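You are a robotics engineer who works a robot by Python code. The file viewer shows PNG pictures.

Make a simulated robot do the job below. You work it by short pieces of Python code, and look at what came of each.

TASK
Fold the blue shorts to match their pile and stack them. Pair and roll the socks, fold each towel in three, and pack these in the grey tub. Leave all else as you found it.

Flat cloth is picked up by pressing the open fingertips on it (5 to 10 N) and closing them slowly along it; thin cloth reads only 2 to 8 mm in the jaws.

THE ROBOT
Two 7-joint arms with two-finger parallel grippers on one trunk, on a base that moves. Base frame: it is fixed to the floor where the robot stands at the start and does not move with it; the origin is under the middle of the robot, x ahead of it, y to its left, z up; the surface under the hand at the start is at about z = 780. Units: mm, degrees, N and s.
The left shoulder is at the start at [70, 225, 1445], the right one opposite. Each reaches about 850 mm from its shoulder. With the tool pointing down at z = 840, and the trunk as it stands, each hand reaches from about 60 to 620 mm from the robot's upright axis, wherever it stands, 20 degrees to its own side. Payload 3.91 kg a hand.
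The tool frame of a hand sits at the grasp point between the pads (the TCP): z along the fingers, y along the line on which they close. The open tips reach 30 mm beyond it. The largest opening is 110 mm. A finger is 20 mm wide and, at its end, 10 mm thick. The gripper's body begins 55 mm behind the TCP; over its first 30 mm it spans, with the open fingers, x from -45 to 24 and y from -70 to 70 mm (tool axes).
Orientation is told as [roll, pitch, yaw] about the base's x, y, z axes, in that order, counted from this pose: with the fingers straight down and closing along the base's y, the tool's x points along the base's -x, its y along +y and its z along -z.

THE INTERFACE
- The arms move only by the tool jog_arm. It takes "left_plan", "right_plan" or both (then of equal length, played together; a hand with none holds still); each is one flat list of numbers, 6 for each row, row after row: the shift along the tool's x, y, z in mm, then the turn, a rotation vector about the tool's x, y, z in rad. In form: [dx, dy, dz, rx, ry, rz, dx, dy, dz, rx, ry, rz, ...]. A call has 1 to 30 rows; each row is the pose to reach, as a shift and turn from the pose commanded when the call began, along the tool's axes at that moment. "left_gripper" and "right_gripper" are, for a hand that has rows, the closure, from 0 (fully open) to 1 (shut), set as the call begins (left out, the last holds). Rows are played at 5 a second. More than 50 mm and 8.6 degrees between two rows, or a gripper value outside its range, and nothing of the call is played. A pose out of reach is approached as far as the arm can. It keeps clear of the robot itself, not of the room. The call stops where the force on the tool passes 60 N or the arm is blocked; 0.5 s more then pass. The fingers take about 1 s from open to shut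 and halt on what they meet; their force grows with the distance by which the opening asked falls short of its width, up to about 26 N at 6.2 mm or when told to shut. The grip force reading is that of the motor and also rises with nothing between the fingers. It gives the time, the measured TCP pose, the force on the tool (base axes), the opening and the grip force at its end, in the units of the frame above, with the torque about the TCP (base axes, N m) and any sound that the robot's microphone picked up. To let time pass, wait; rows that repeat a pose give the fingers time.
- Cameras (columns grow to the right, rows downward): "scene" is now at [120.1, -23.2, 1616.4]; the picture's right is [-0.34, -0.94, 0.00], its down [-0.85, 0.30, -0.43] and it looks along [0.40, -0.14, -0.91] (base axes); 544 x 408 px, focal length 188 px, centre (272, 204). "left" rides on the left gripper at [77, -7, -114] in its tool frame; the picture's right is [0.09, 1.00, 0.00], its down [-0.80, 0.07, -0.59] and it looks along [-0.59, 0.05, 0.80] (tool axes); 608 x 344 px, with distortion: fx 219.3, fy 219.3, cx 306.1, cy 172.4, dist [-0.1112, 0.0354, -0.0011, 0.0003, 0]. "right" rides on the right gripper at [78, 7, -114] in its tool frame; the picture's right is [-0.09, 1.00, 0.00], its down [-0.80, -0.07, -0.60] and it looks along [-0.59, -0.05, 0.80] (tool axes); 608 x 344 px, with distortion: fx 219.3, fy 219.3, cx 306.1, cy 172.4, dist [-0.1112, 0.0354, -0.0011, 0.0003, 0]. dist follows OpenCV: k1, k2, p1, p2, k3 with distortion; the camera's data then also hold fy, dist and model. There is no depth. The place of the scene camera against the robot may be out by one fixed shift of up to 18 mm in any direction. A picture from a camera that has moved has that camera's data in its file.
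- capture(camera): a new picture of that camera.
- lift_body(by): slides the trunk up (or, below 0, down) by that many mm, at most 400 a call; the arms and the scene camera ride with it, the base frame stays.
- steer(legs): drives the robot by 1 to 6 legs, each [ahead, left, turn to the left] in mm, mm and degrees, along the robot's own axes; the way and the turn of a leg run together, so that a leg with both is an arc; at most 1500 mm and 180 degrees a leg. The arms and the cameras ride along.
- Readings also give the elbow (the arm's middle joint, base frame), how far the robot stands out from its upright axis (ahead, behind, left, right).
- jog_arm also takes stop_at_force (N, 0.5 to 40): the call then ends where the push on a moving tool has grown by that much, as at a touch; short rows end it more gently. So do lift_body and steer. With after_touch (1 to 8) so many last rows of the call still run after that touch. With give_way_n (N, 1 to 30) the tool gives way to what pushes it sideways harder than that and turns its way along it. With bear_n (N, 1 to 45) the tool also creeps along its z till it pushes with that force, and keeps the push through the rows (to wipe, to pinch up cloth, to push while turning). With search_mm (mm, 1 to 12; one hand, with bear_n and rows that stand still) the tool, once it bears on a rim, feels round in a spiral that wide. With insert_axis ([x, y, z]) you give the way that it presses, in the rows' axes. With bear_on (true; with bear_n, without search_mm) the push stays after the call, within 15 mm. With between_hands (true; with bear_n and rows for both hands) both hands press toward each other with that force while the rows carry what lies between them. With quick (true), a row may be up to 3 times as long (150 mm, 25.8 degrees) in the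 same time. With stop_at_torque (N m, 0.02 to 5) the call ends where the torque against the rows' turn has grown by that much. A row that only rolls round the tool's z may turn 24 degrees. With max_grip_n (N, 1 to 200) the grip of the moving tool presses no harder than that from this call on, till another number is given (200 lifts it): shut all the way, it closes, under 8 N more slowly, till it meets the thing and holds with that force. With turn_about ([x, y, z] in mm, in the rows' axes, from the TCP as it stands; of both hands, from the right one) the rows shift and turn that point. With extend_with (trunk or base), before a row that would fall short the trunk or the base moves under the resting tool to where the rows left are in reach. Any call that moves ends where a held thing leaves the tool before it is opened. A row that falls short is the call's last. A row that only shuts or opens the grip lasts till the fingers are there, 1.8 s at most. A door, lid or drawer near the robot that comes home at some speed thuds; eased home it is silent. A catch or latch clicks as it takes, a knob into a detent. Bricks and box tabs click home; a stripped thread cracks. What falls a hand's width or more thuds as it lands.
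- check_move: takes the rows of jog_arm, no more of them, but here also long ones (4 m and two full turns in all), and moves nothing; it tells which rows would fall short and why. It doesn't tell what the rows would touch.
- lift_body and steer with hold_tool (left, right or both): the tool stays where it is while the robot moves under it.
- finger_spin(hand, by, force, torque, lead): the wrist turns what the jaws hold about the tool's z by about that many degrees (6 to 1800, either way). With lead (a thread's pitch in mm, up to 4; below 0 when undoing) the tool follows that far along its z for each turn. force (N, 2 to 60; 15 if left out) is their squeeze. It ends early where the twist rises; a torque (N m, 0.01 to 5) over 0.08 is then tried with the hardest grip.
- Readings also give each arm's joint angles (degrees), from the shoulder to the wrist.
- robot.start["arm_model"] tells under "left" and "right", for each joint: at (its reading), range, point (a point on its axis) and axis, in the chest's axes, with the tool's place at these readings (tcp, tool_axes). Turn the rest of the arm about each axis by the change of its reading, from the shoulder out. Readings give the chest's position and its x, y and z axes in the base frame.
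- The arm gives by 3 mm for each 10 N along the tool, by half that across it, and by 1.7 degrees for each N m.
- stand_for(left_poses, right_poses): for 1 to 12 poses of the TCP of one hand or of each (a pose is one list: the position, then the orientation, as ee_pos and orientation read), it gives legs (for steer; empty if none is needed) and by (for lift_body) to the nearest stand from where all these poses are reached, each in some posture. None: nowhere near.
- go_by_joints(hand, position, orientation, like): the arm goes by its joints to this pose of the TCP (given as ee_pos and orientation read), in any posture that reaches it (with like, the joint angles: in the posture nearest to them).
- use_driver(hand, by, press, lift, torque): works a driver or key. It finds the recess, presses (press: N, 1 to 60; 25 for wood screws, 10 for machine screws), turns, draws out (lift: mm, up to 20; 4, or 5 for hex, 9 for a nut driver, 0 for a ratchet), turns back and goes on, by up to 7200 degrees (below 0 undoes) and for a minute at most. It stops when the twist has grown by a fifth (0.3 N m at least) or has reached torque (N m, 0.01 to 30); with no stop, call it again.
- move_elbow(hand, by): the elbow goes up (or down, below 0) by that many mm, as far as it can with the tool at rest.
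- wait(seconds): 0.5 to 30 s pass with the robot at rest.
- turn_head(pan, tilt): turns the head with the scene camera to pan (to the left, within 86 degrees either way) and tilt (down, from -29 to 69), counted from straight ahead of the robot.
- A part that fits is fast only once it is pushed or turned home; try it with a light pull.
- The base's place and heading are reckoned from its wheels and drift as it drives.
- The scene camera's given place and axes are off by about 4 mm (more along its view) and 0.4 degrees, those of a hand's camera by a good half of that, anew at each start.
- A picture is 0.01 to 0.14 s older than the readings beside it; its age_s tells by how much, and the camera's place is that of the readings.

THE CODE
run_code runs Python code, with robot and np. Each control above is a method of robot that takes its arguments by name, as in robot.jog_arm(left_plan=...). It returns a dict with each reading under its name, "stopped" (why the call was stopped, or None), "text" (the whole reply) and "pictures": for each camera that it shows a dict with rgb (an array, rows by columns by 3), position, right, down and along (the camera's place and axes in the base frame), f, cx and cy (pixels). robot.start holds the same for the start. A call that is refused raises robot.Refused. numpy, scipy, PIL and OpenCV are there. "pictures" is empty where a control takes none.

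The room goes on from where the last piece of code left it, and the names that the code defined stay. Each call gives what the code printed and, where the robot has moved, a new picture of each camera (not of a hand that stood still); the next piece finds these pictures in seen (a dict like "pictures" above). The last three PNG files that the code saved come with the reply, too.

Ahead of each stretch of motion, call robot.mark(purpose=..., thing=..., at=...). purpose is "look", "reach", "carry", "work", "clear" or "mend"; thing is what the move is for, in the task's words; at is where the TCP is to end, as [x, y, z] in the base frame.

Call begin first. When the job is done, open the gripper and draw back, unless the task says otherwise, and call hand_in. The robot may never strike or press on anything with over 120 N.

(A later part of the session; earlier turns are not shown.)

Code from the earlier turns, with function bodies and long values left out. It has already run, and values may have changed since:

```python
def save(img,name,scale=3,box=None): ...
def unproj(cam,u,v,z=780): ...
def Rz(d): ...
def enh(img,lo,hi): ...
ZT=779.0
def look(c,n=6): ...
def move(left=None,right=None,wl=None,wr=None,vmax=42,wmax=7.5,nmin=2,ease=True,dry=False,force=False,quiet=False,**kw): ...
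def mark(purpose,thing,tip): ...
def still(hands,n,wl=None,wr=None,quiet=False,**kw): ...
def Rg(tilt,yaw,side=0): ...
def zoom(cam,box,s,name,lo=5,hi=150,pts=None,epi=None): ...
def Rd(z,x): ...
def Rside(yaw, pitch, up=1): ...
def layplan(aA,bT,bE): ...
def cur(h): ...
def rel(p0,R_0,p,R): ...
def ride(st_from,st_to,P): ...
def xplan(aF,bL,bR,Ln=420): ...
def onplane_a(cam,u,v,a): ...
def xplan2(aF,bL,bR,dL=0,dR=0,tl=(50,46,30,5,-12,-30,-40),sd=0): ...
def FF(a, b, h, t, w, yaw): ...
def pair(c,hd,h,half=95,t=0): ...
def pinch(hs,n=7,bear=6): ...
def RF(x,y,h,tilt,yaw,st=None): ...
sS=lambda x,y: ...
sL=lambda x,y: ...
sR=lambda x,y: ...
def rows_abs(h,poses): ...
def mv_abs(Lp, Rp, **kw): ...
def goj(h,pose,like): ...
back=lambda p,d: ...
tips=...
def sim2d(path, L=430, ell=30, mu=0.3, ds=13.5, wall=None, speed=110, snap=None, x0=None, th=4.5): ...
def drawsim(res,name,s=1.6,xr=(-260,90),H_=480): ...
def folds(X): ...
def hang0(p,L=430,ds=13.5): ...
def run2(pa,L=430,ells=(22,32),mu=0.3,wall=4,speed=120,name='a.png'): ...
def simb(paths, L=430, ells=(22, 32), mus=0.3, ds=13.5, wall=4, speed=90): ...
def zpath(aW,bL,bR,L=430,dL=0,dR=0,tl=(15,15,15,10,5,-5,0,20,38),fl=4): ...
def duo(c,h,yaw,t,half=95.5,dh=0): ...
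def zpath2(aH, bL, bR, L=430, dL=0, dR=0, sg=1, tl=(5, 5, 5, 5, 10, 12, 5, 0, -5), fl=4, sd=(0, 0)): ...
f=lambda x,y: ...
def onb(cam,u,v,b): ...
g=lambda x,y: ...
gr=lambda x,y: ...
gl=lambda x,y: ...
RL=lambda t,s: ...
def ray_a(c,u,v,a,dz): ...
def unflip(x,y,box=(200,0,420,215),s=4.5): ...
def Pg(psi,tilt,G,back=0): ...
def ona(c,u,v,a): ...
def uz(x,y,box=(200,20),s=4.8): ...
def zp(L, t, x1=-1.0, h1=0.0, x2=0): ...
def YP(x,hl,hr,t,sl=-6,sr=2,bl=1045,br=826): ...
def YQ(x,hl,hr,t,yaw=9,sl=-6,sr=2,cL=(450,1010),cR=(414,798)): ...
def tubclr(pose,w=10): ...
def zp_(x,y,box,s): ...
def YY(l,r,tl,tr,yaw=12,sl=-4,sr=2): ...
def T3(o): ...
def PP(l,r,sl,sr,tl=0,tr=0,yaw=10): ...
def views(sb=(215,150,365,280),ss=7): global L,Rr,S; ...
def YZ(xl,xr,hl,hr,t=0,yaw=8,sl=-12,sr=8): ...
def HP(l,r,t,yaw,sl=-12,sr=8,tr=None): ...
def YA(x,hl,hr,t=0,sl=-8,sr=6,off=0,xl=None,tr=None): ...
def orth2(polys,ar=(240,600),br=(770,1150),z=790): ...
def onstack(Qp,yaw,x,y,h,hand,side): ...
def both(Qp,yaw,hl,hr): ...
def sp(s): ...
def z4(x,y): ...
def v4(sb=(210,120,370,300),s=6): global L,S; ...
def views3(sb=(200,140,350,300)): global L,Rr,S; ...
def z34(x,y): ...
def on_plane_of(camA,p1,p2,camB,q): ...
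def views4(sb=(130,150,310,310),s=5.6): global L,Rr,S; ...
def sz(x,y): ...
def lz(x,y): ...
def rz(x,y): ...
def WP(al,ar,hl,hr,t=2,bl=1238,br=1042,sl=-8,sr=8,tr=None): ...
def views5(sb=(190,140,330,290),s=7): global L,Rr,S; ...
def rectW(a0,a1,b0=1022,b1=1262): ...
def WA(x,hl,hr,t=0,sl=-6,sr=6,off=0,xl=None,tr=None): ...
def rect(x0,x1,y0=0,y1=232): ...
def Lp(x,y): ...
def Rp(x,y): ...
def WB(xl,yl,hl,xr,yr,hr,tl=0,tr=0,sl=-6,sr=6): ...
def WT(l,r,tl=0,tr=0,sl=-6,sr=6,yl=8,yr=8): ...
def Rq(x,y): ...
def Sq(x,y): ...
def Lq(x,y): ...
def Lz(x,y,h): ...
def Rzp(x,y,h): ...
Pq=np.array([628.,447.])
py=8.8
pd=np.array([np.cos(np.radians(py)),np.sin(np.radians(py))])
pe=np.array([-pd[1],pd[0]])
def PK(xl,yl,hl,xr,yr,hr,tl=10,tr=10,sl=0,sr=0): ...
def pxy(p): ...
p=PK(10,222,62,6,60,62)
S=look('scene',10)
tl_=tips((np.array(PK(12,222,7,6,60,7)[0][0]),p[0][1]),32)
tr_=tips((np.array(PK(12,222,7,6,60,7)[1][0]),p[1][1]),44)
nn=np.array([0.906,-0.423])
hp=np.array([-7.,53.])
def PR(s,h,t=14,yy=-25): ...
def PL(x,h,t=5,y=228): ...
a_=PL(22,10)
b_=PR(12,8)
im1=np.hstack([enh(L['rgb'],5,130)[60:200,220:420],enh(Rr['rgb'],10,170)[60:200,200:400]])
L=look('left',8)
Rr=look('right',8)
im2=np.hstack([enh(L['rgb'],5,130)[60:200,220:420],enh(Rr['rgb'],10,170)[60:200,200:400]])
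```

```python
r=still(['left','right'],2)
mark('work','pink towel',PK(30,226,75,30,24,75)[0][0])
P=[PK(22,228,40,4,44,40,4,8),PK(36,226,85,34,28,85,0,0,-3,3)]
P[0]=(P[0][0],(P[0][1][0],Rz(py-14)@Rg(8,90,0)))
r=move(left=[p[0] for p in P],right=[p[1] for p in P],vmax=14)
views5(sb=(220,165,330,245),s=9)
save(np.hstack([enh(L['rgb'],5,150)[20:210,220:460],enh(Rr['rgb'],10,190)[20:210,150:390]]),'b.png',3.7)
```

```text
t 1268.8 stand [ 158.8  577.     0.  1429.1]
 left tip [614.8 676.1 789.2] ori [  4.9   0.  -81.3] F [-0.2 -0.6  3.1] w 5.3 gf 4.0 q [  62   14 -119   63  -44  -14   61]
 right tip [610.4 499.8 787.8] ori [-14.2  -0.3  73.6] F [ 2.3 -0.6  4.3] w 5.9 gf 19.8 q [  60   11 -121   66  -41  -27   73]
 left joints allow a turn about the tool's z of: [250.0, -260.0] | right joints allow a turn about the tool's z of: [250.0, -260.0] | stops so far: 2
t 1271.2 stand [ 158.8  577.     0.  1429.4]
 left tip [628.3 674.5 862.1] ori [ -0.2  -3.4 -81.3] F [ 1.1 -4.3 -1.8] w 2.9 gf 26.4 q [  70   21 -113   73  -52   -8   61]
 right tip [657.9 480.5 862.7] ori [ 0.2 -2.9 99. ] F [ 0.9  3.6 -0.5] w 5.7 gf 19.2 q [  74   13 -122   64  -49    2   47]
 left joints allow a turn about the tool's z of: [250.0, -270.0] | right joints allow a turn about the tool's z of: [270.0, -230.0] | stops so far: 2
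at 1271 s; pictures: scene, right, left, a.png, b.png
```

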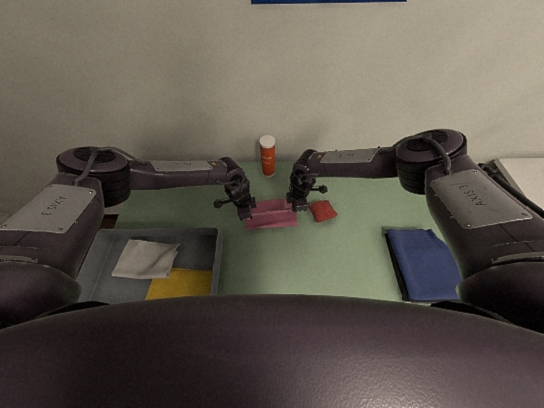

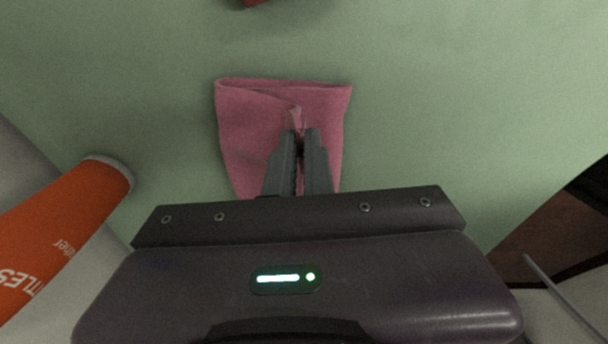

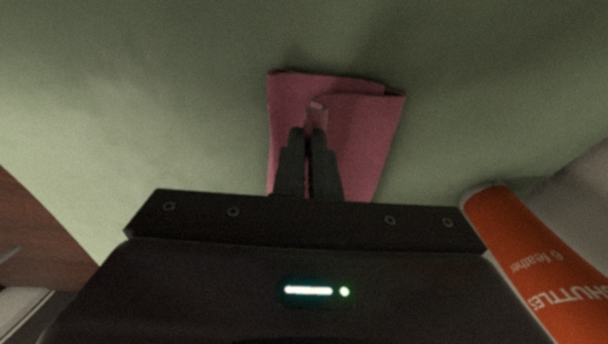

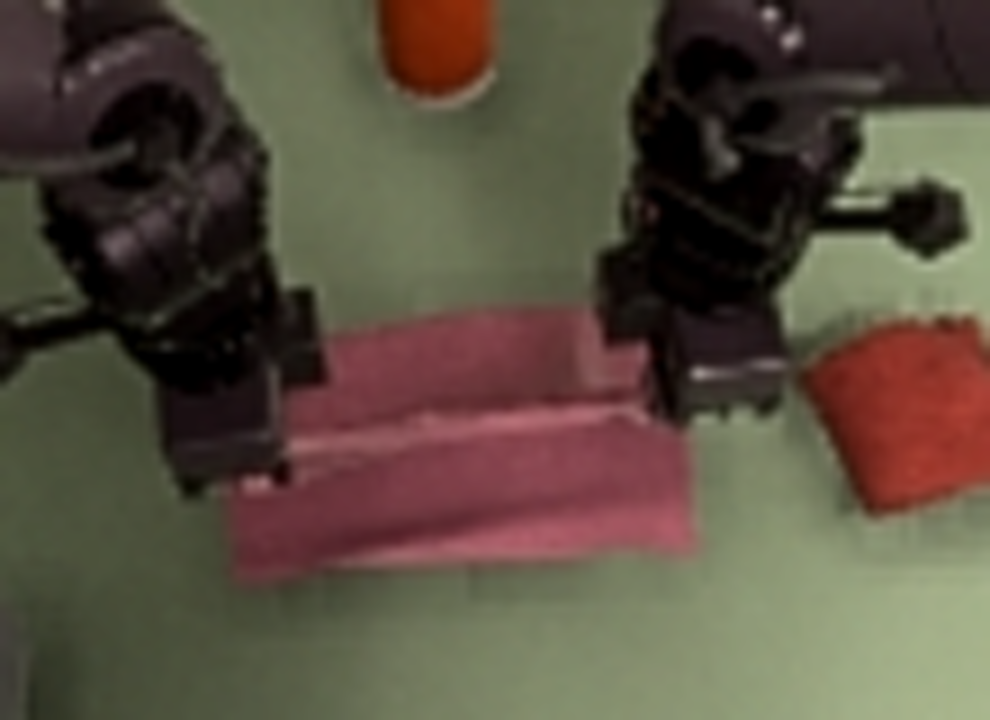

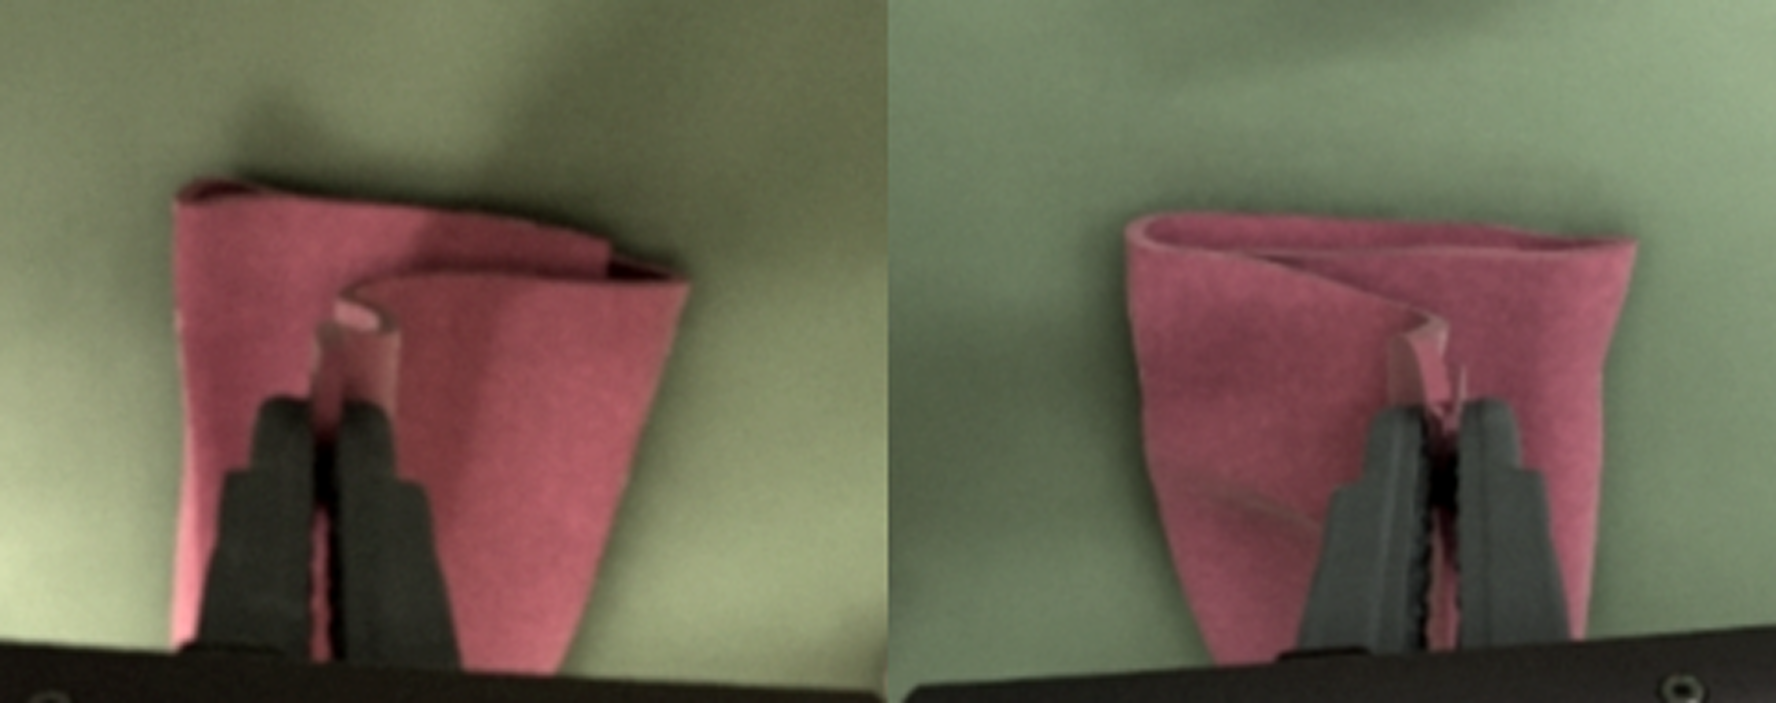

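```python
P=[PK(55,224,200,55,28,200,0,0,-5,5),PK(10,223,295,10,27,295,0,0,-7,7),PK(-20,223,340,-20,27,340,0,0,-8,8)]
print(move(left=[p[0] for p in P],right=[p[1] for p in P],dry=True))
mark('work','pink towel',P[-1][0][0])
r=move(left=[p[0] for p in P],right=[p[1] for p in P],vmax=24)
views5(sb=(210,150,340,280),s=7.5)
save(np.hstack([enh(L['rgb'],5,150)[0:190,190:430],enh(Rr['rgb'],10,190)[0:190,180:420]]),'b.png',3.7)
```

```text
rows 8 every row is in reach
True
t 1274.5 stand [ 158.8  577.     0.  1429.5]
 left tip [ 574.2  663.1 1119. ] ori [  0.3  -7.5 -81.1] F [-1.4 -5.3 -1.2] w 2.9 gf 26.0 q [  99   38 -104  116  -72    3   87]
 right tip [ 604.3  469.6 1119. ] ori [ 0.2 -8.1 98.4] F [ 1.4  3.8 -3. ] w 5.7 gf 19.5 q [ 101   38 -107  108  -70    9   62]
 left joints allow a turn about the tool's z of: [270.0, -90.0] | right joints allow a turn about the tool's z of: [110.0, -250.0] | stops so far: 2
at 1277 s; pictures: scene, right, left, a.png, b.png
```

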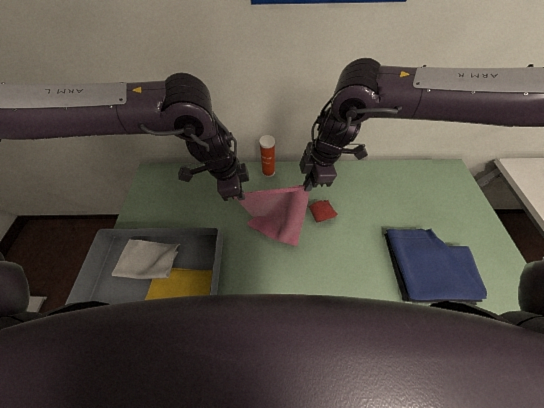

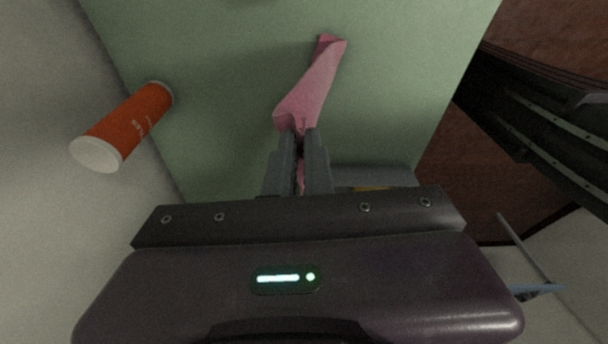

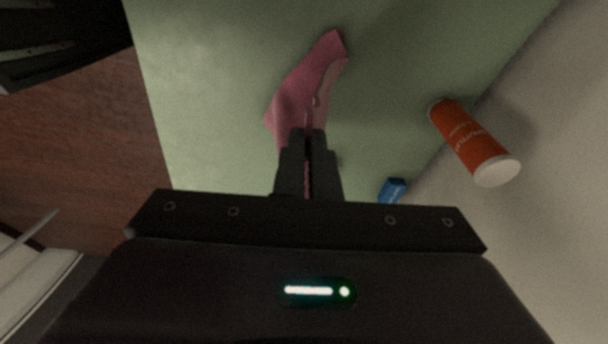

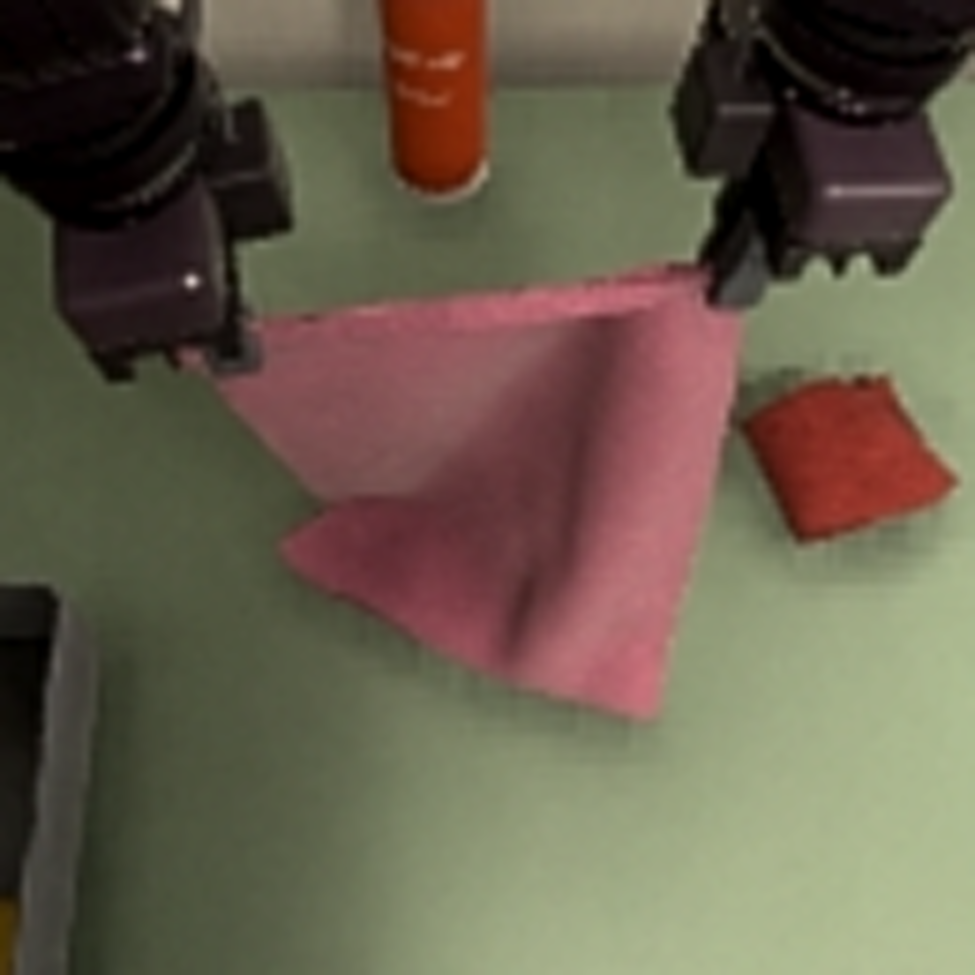

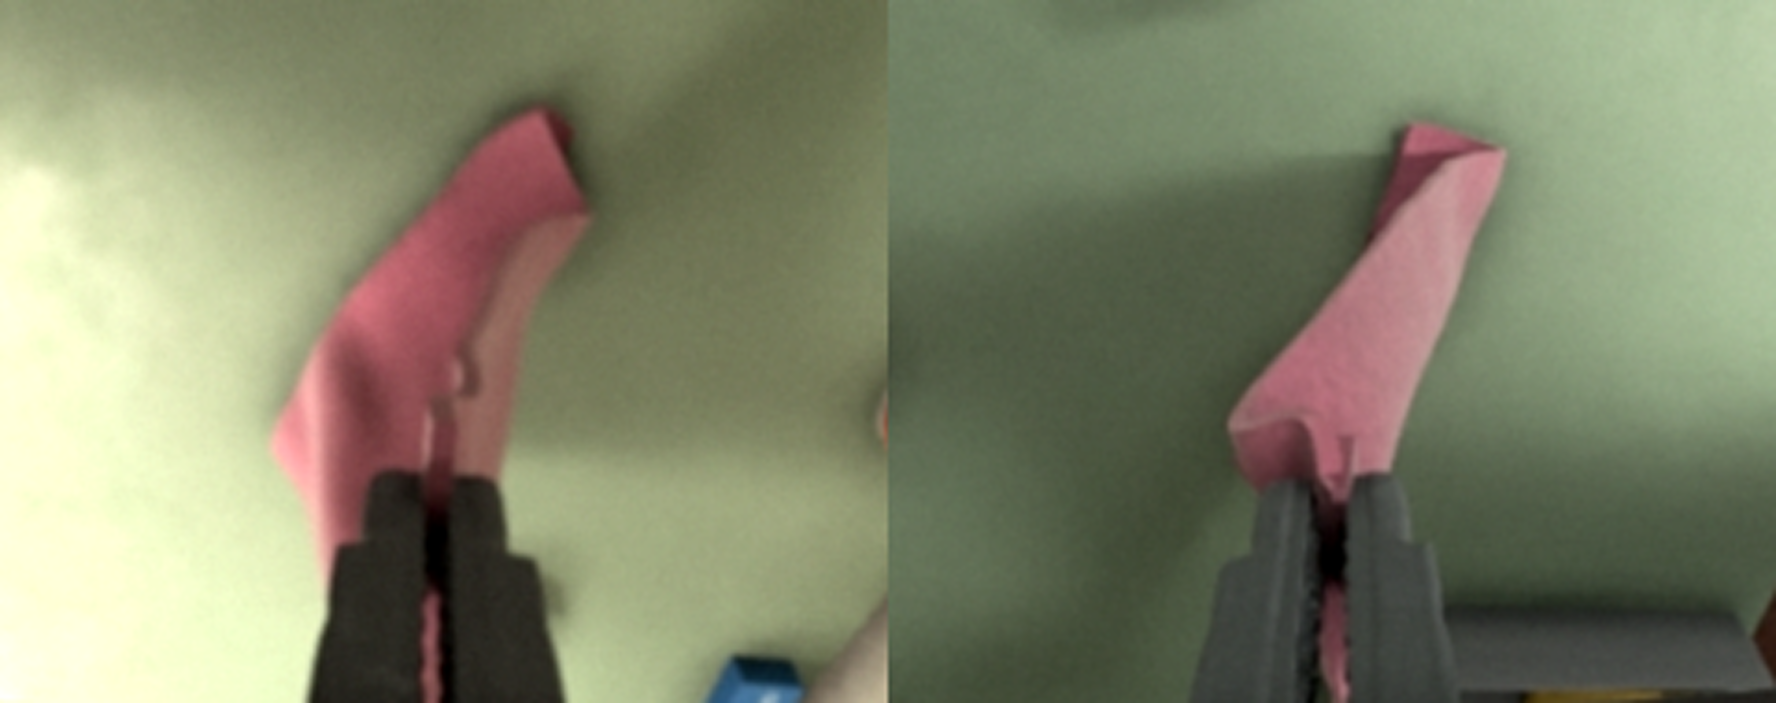

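```python
def PA(a,hl,hr,t=0,s=6,b=570,al=None,tr=None,sp=196):
    return ([a if al is None else al,b+sp/2,ZT+hl],Rg(t,-90,-s)),([a,b-sp/2,ZT+hr],Rg(t if tr is None else tr,90,s))
P=[PA(610,418,410,0,12)]
print(move(left=[p[0] for p in P],right=[p[1] for p in P],dry=True))
mark('work','pink towel',P[-1][0][0])
r=move(left=[p[0] for p in P],right=[p[1] for p in P],vmax=20)
views5(sb=(210,130,340,260),s=7.5)
save(np.hstack([enh(L['rgb'],5,150)[0:190,190:430],enh(Rr['rgb'],10,190)[0:190,180:420]]),'b.png',3.7)
```

```text
rows 4 every row is in reach
True
t 1279.2 stand [ 158.8  577.     0.  1430.3]
 left tip [ 610.   667.8 1196.7] ori [  0.1 -12.2 -90. ] F [-0.9 -5.  -2.6] w 2.9 gf 26.3 q [ 110   41 -104  111  -72   18   73]
 right tip [ 609.9  473.3 1189. ] ori [ -0.2 -12.1  90.7] F [ 0.6  4.7 -1.9] w 5.7 gf 19.2 q [ 110   41 -106  111  -71   17   71]
 left joints allow a turn about the tool's z of: [260.0, -100.0] | right joints allow a turn about the tool's z of: [100.0, -260.0] | stops so far: 2
at 1284 s; pictures: scene, right, left, a.png, b.png
```

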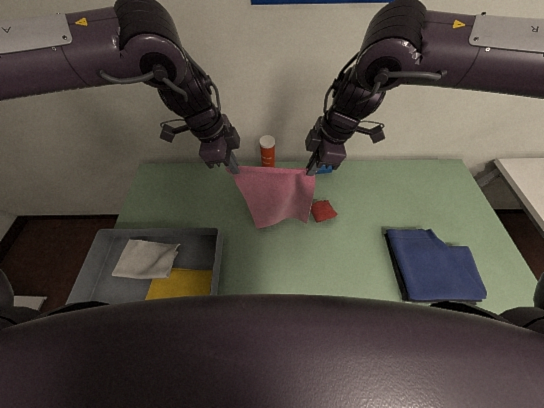

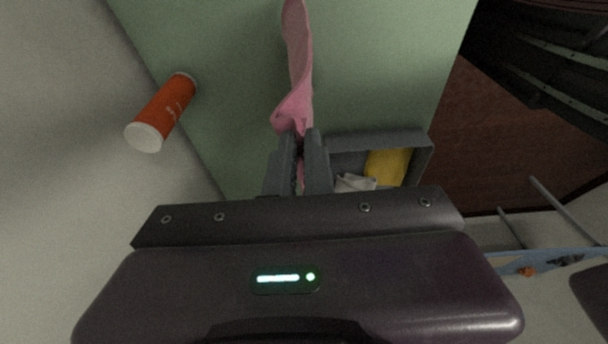

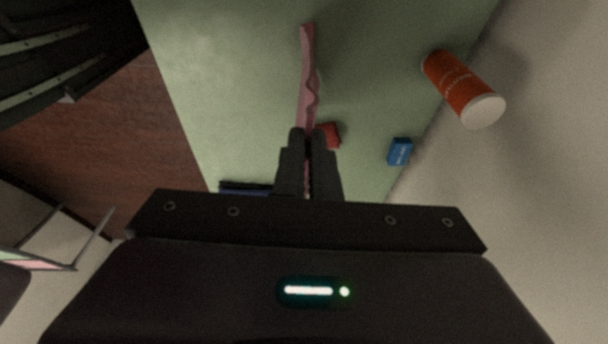

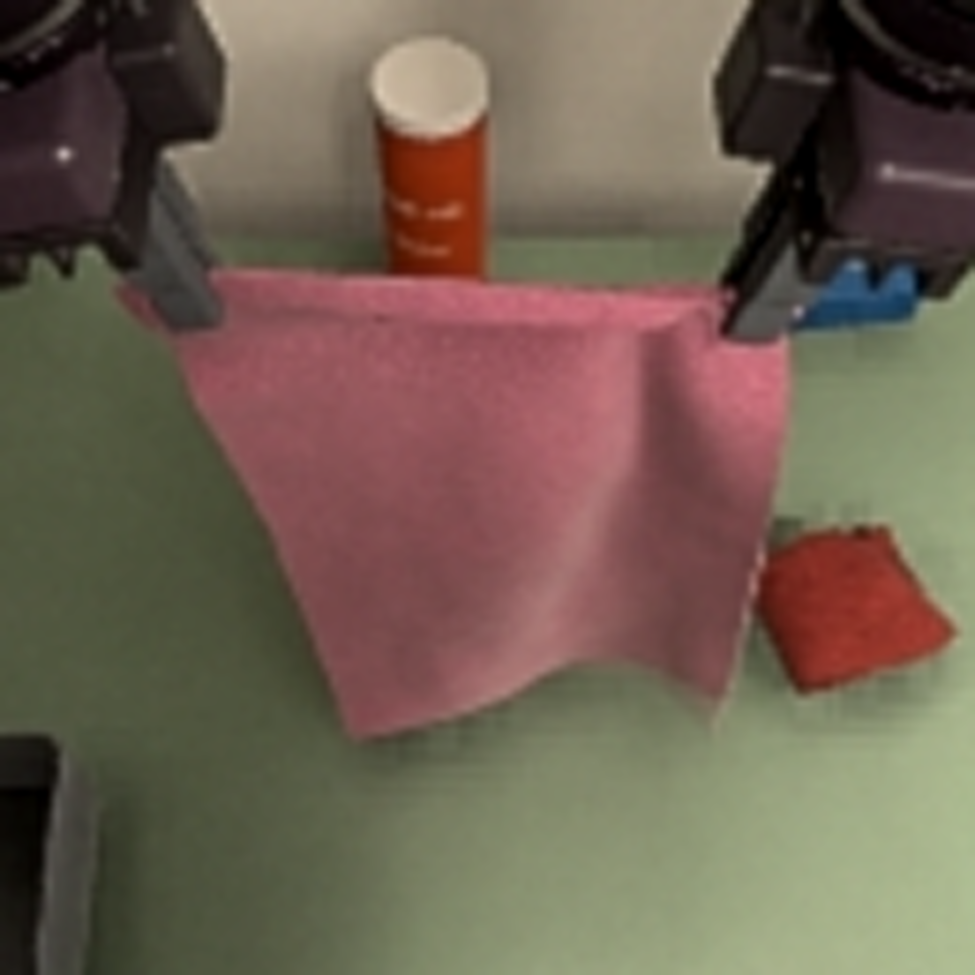

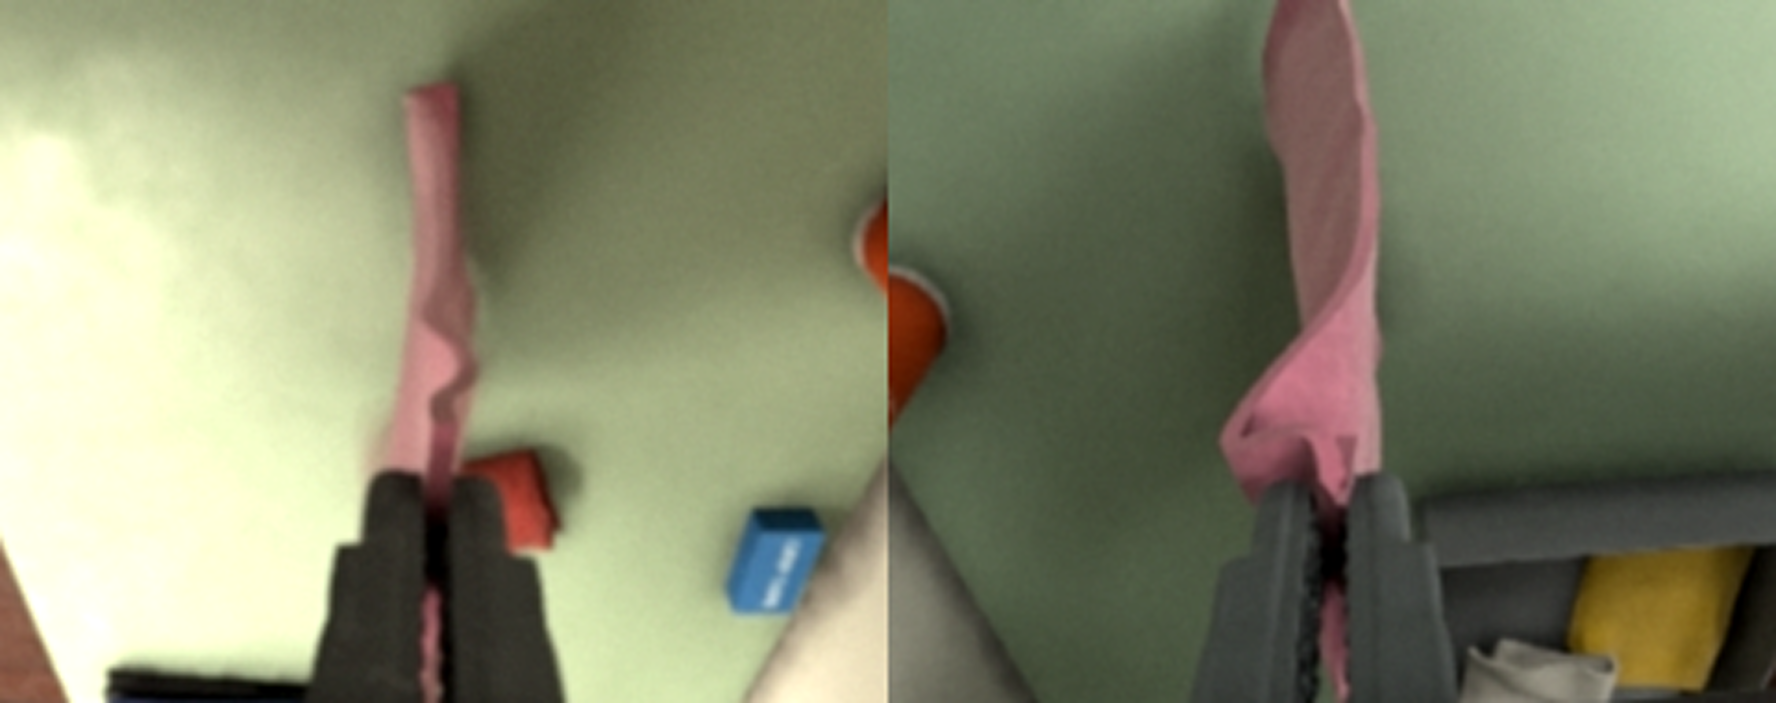

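```python
T3([(S,210+357/7.5-.5,130+738/7.5-.5),(L,190+408/3.7-.5,95/3.7-.5)])
T3([(S,210+717/7.5-.5,130+730/7.5-.5),(L,190+372/3.7-.5,450/3.7-.5)])
zoom(L,(270,10,350,170),6,'a.png',5,130)
zoom(Rr,(250,0,340,170),6,'b.png',10,170)
```

```text
[591. 644.  16.] [array([-0.3,  0.3]), array([0.5, 0.9])]
[579. 431.  64.] [array([ 0.1, -0.1]), array([-0.2, -0.2])]
at 1284 s; pictures: a.png, b.png
```

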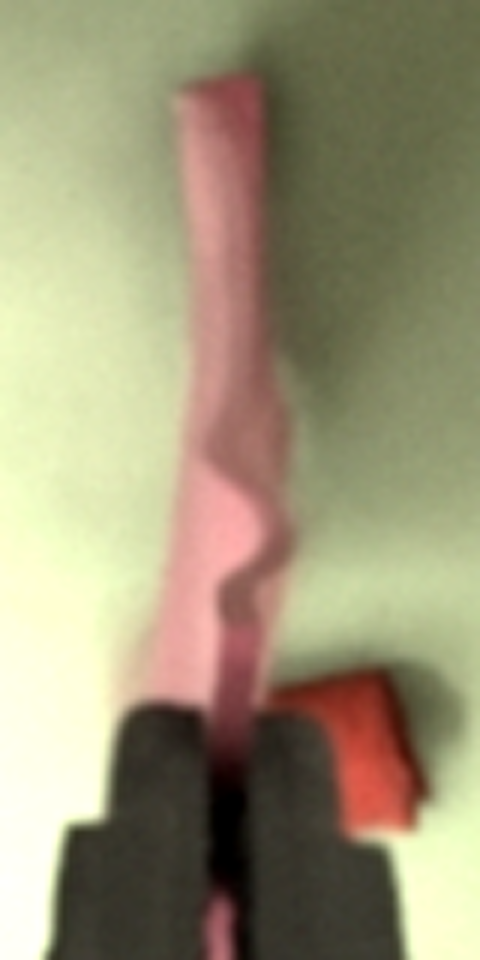

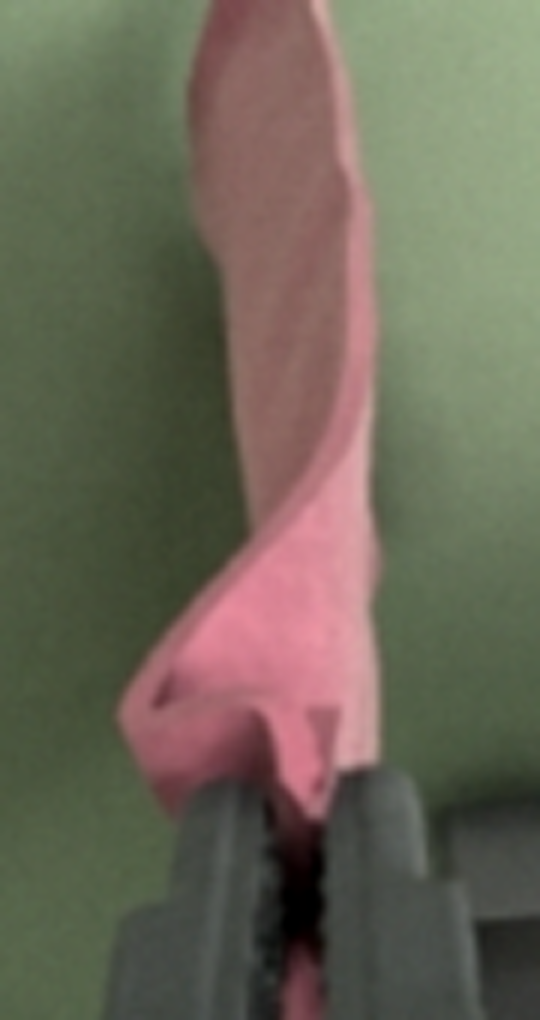

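```python
P=[PA(610,418,362,0,11,sp=187)]
mark('work','pink towel',P[-1][1][0])
r=move(left=[p[0] for p in P],right=[p[1] for p in P],vmax=14)
views5(sb=(210,130,340,260),s=7.5)
save(np.hstack([enh(L['rgb'],5,150)[0:190,190:430],enh(Rr['rgb'],10,190)[0:190,180:420]]),'b.png',3.7)
```

```text
t 1285.3 stand [ 158.8  577.     0.  1430.4]
 left tip [ 609.2  663.7 1196.9] ori [  0.  -10.8 -89.7] F [-0.9 -4.7 -5.8] w 2.9 gf 25.9 q [ 112   38 -106  111  -71   18   75]
 right tip [ 610.1  476.8 1142.1] ori [ -0.1 -11.   89.7] F [1.8 3.7 3.4] w 5.7 gf 19.6 q [ 105   39 -108  110  -68   11   72]
 left joints allow a turn about the tool's z of: [260.0, -100.0] | right joints allow a turn about the tool's z of: [100.0, -260.0] | stops so far: 2
at 1287 s; pictures: scene, right, left, a.png, b.png
```

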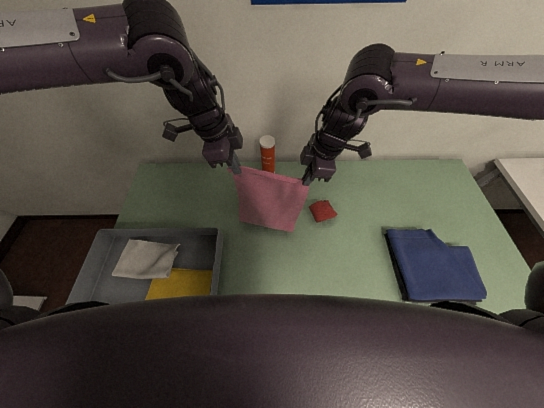

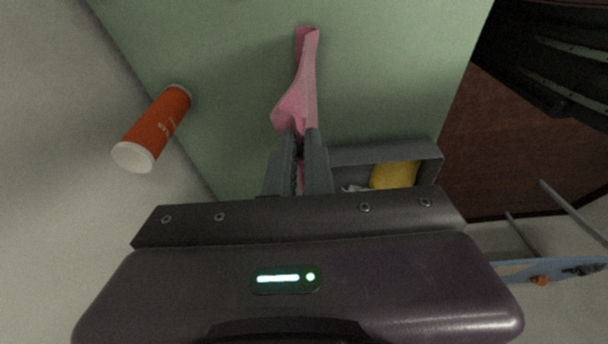

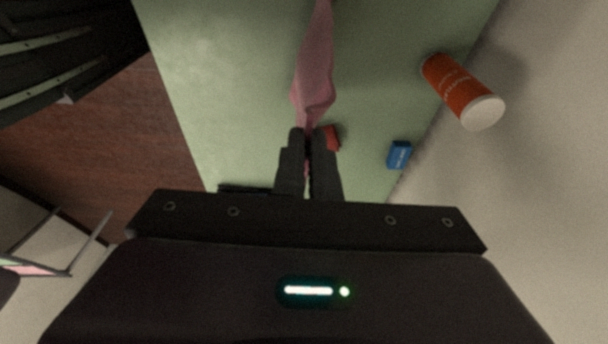

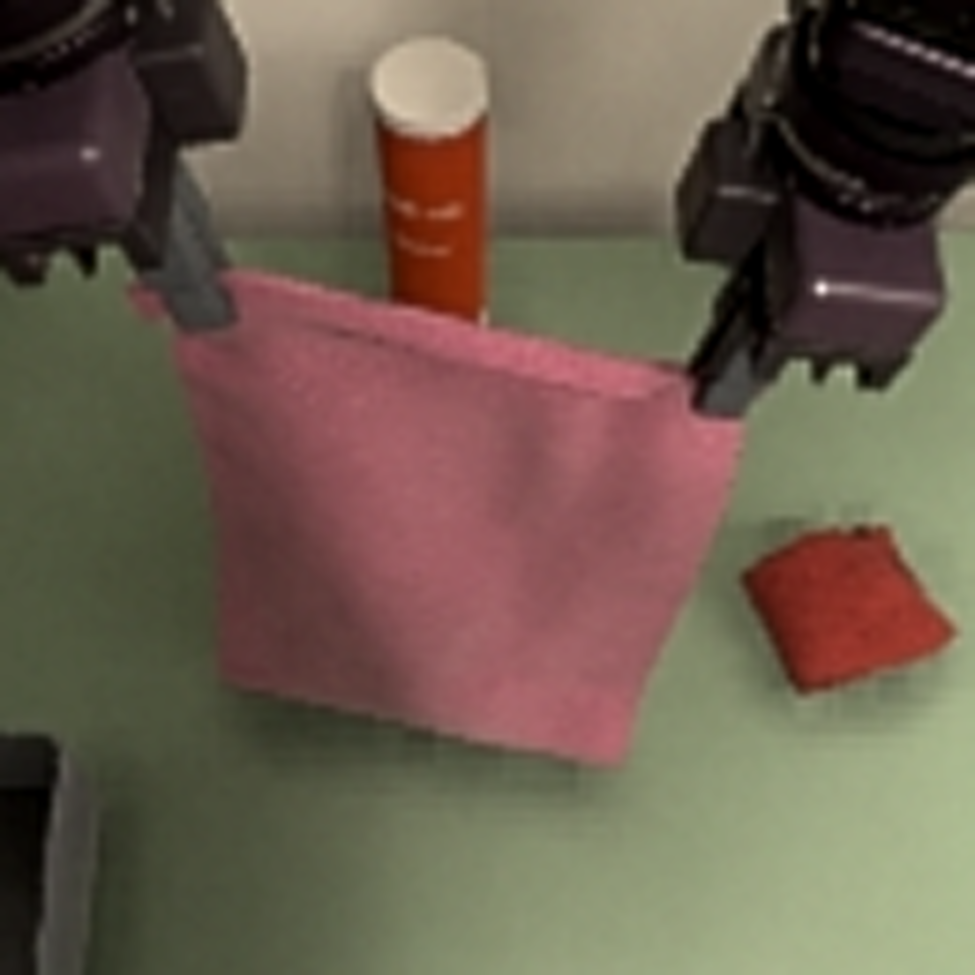

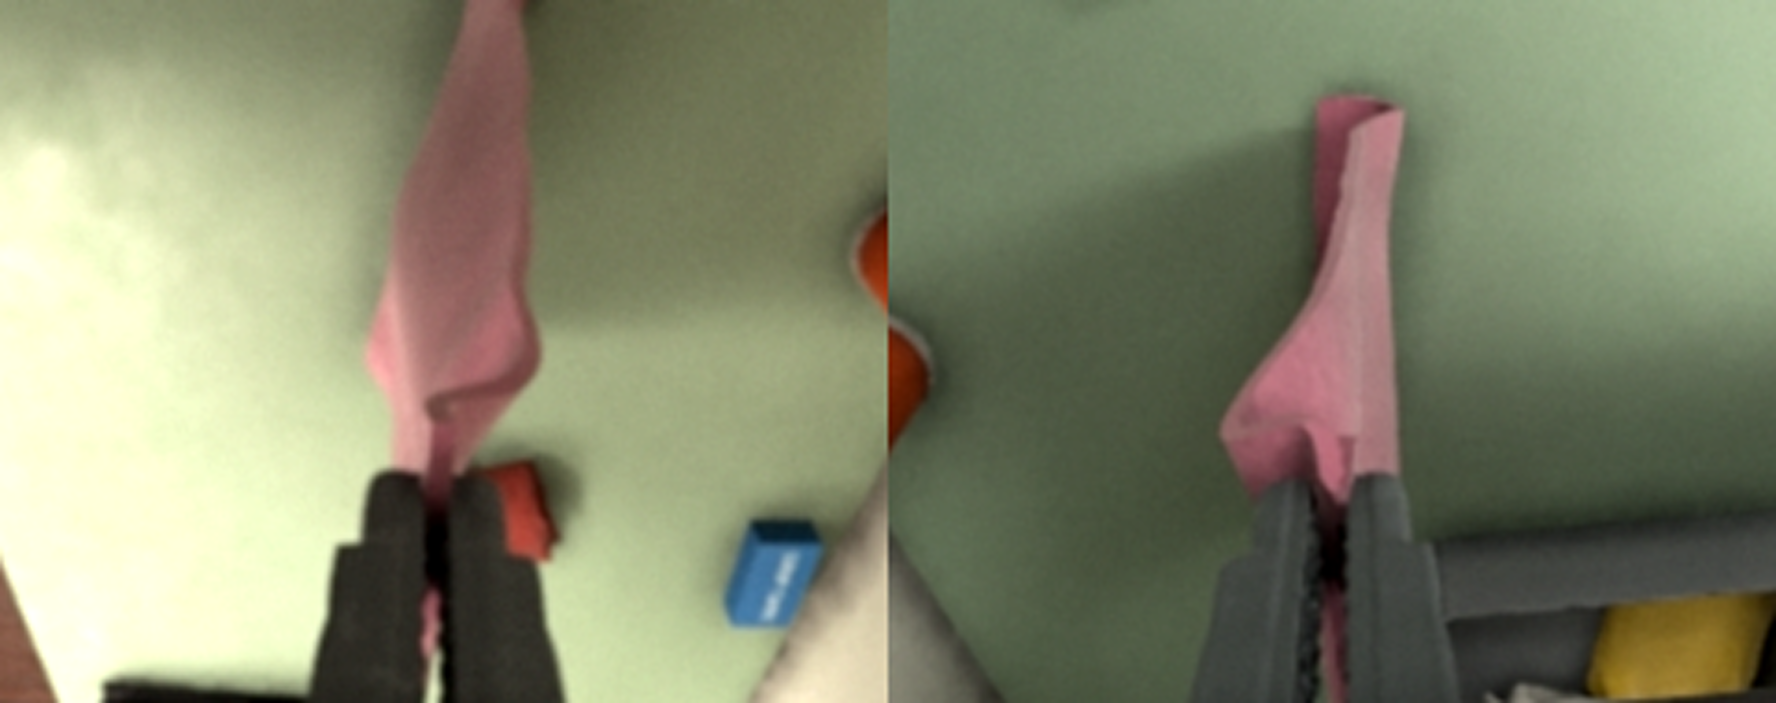

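```python
T3([(S,210+628/7.5-.5,130+768/7.5-.5),(Rr,180+(1403-888)/3.7-.5,108/3.7-.5)])
print(unproj(Rr,180+(1320-888)/3.7-.5,98/3.7-.5,ZT+3))
P=[PA(560,392,362,0,10,sp=192),PA(500,340,311,0,8,sp=192),PA(455,300,272,0,7,sp=192)]
print(move(left=[p[0] for p in P],right=[p[1] for p in P],dry=True))
mark('work','pink towel',P[-1][1][0])
r=move(left=[p[0] for p in P],right=[p[1] for p in P],vmax=18)
views5(sb=(210,170,340,300),s=7.5)
save(np.hstack([enh(L['rgb'],5,150)[0:190,210:450],enh(Rr['rgb'],10,190)[0:190,160:400]]),'b.png',3.7)
orth2([],ar=(380,700),br=(400,760),z=783)
```

```text
[573. 481.  21.] [array([-0.4, -0.4]), array([ 0.8, -1.2])]
[617.02671745 477.5756803  782.        ]
rows 6 every row is in reach
True
t 1289.8 stand [ 158.8  577.     0.  1430.9]
 left tip [ 455.1  667.2 1079.7] ori [  0.   -7.4 -90.1] F [ 0.9 -4.2 -1.5] w 2.9 gf 26.0 q [ 100   39 -114  136  -64   -8   93]
 right tip [ 454.6  473.1 1050.6] ori [-0.1 -6.9 89.9] F [ 2.   3.  -0.4] w 5.7 gf 18.8 q [  94   40 -116  133  -64  -14   88]
 left joints allow a turn about the tool's z of: [270.0, -80.0] | right joints allow a turn about the tool's z of: [80.0, -270.0] | stops so far: 2
at 1290 s; pictures: scene, right, left, a.png, b.png, c.png
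```

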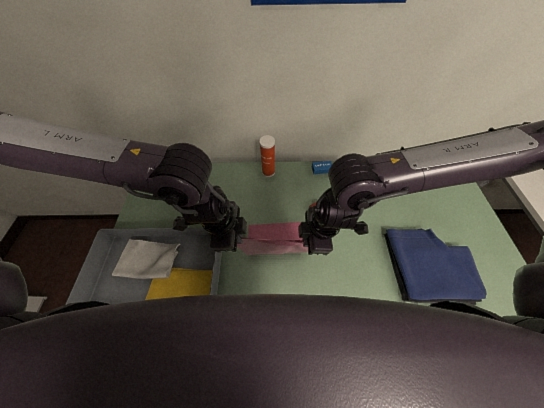

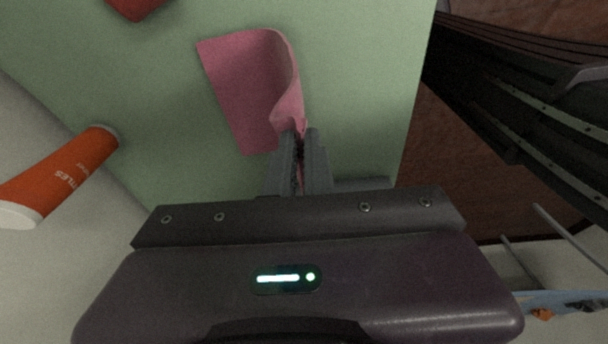

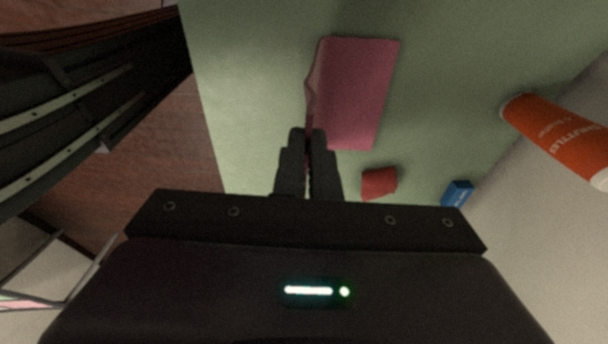

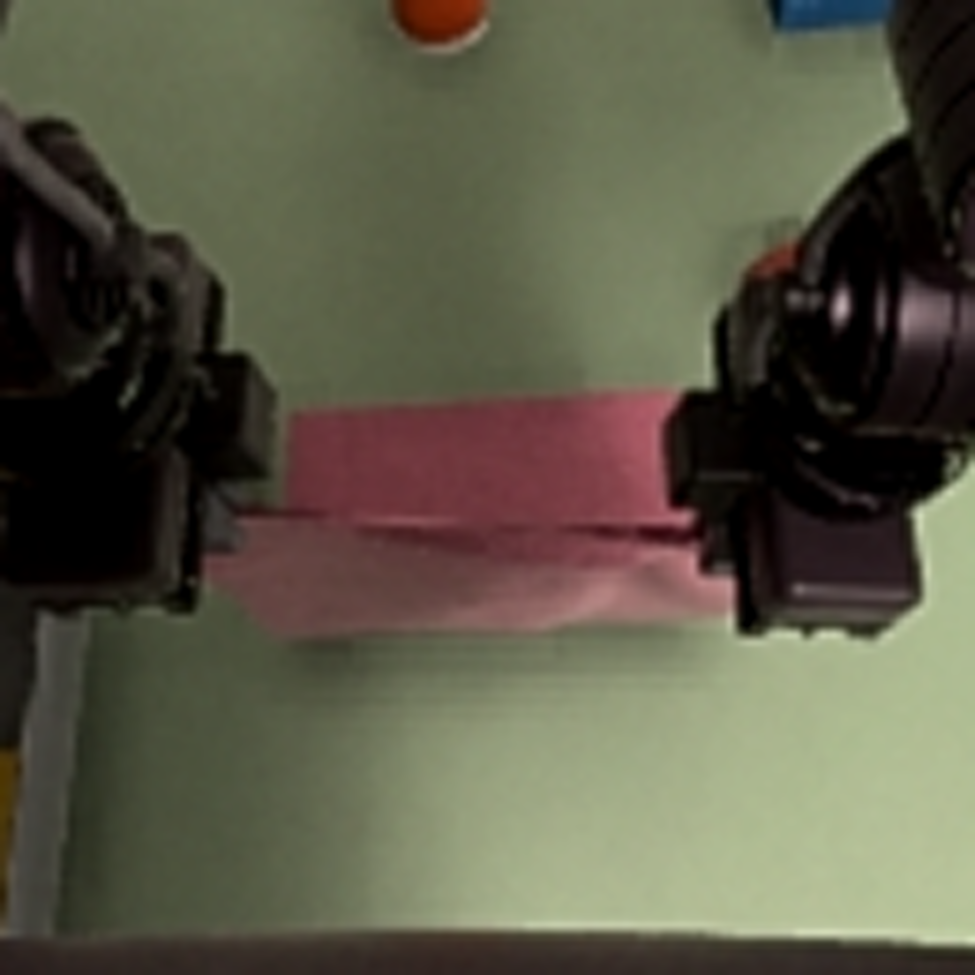

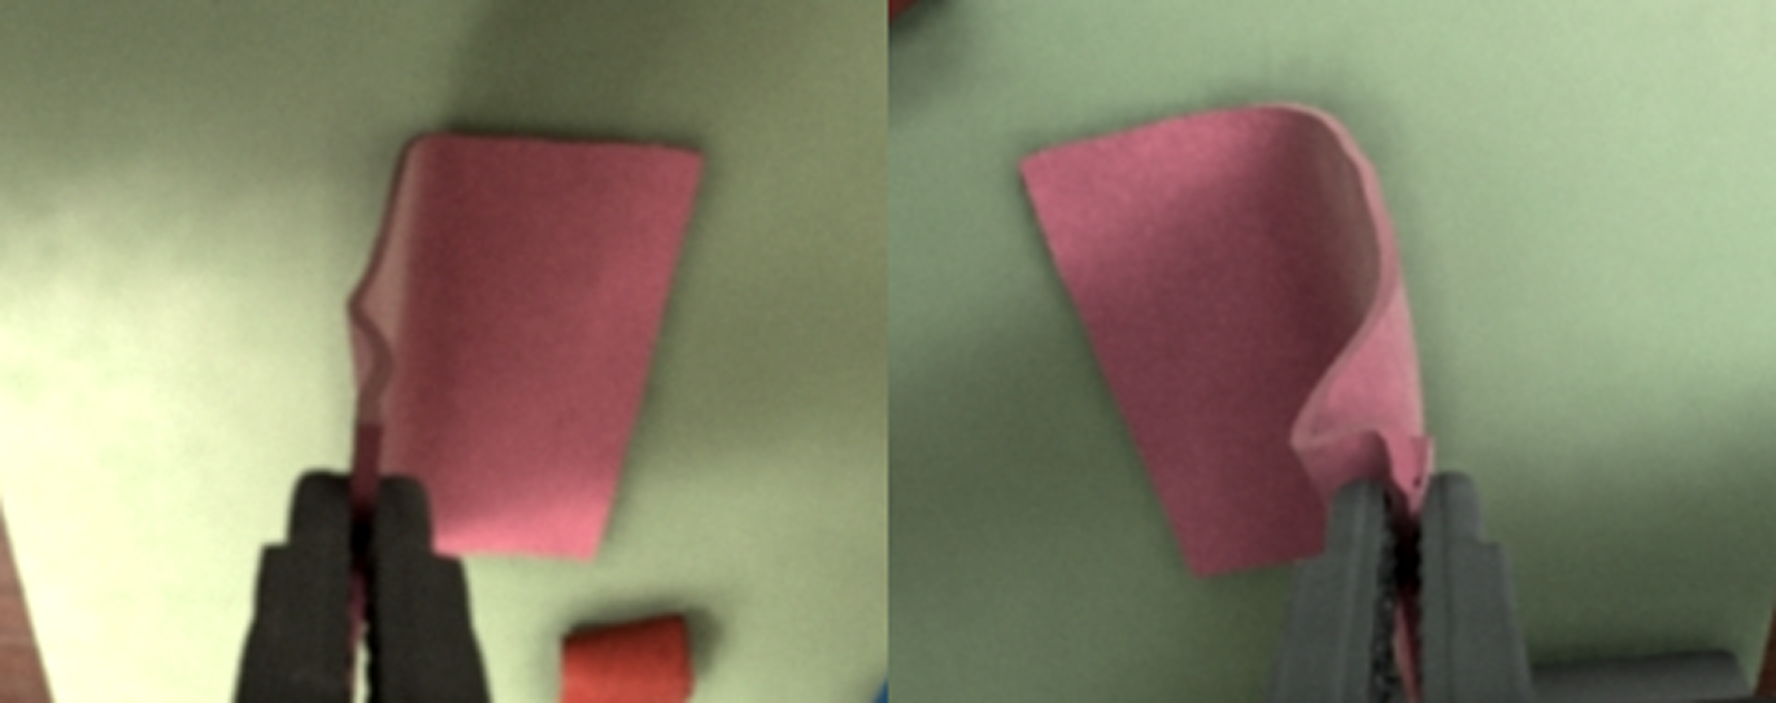

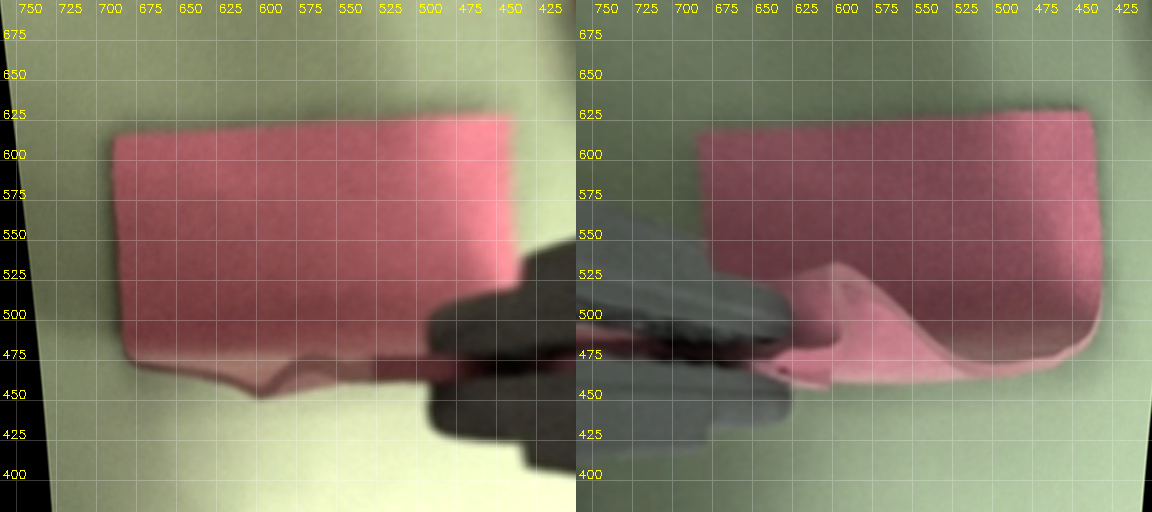

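```python
Pq=np.array([631.,441.]);py=3.9;pd=np.array([np.cos(np.radians(py)),np.sin(np.radians(py))]);pe=np.array([-pd[1],pd[0]])
def prect(x0,x1): return [Pq+x*pd+y*pe for x,y in ((x0,0),(x0,248),(x1,248),(x1,0))]
P=[PK(-146,223,288,-146,30,262,0,0,-7,7),PK(-66,221,220,-66,28,194,0,0,-6,6),PK(2,221,163,2,28,137,3,3,-5,5)]
mark('work','pink towel',P[-1][1][0])
r=move(left=[p[0] for p in P],right=[p[1] for p in P],vmax=17)
views5(sb=(210,170,340,300),s=7.5)
save(np.hstack([enh(L['rgb'],5,150)[0:190,150:390],enh(Rr['rgb'],10,190)[0:190,220:460]]),'b.png',3.7)
orth2([prect(-143,0)],ar=(400,720),br=(380,760),z=786)
```

```text
t 1293.9 stand [ 158.8  577.     0.  1429.3]
 left tip [617.  661.2 940.8] ori [  2.5  -4.9 -86.7] F [ 0.8 -1.3 -3.2] w 2.9 gf 25.6 q [  86   24 -122   92  -50   -6   70]
 right tip [629.9 468.7 915.1] ori [-2.6 -5.  94. ] F [0.4 2.4 0.6] w 5.7 gf 19.5 q [  81   25 -121   86  -49   -5   57]
 left joints allow a turn about the tool's z of: [250.0, -120.0] | right joints allow a turn about the tool's z of: [130.0, -240.0] | stops so far: 2
at 1294 s; pictures: scene, right, left, a.png, b.png, c.png
```

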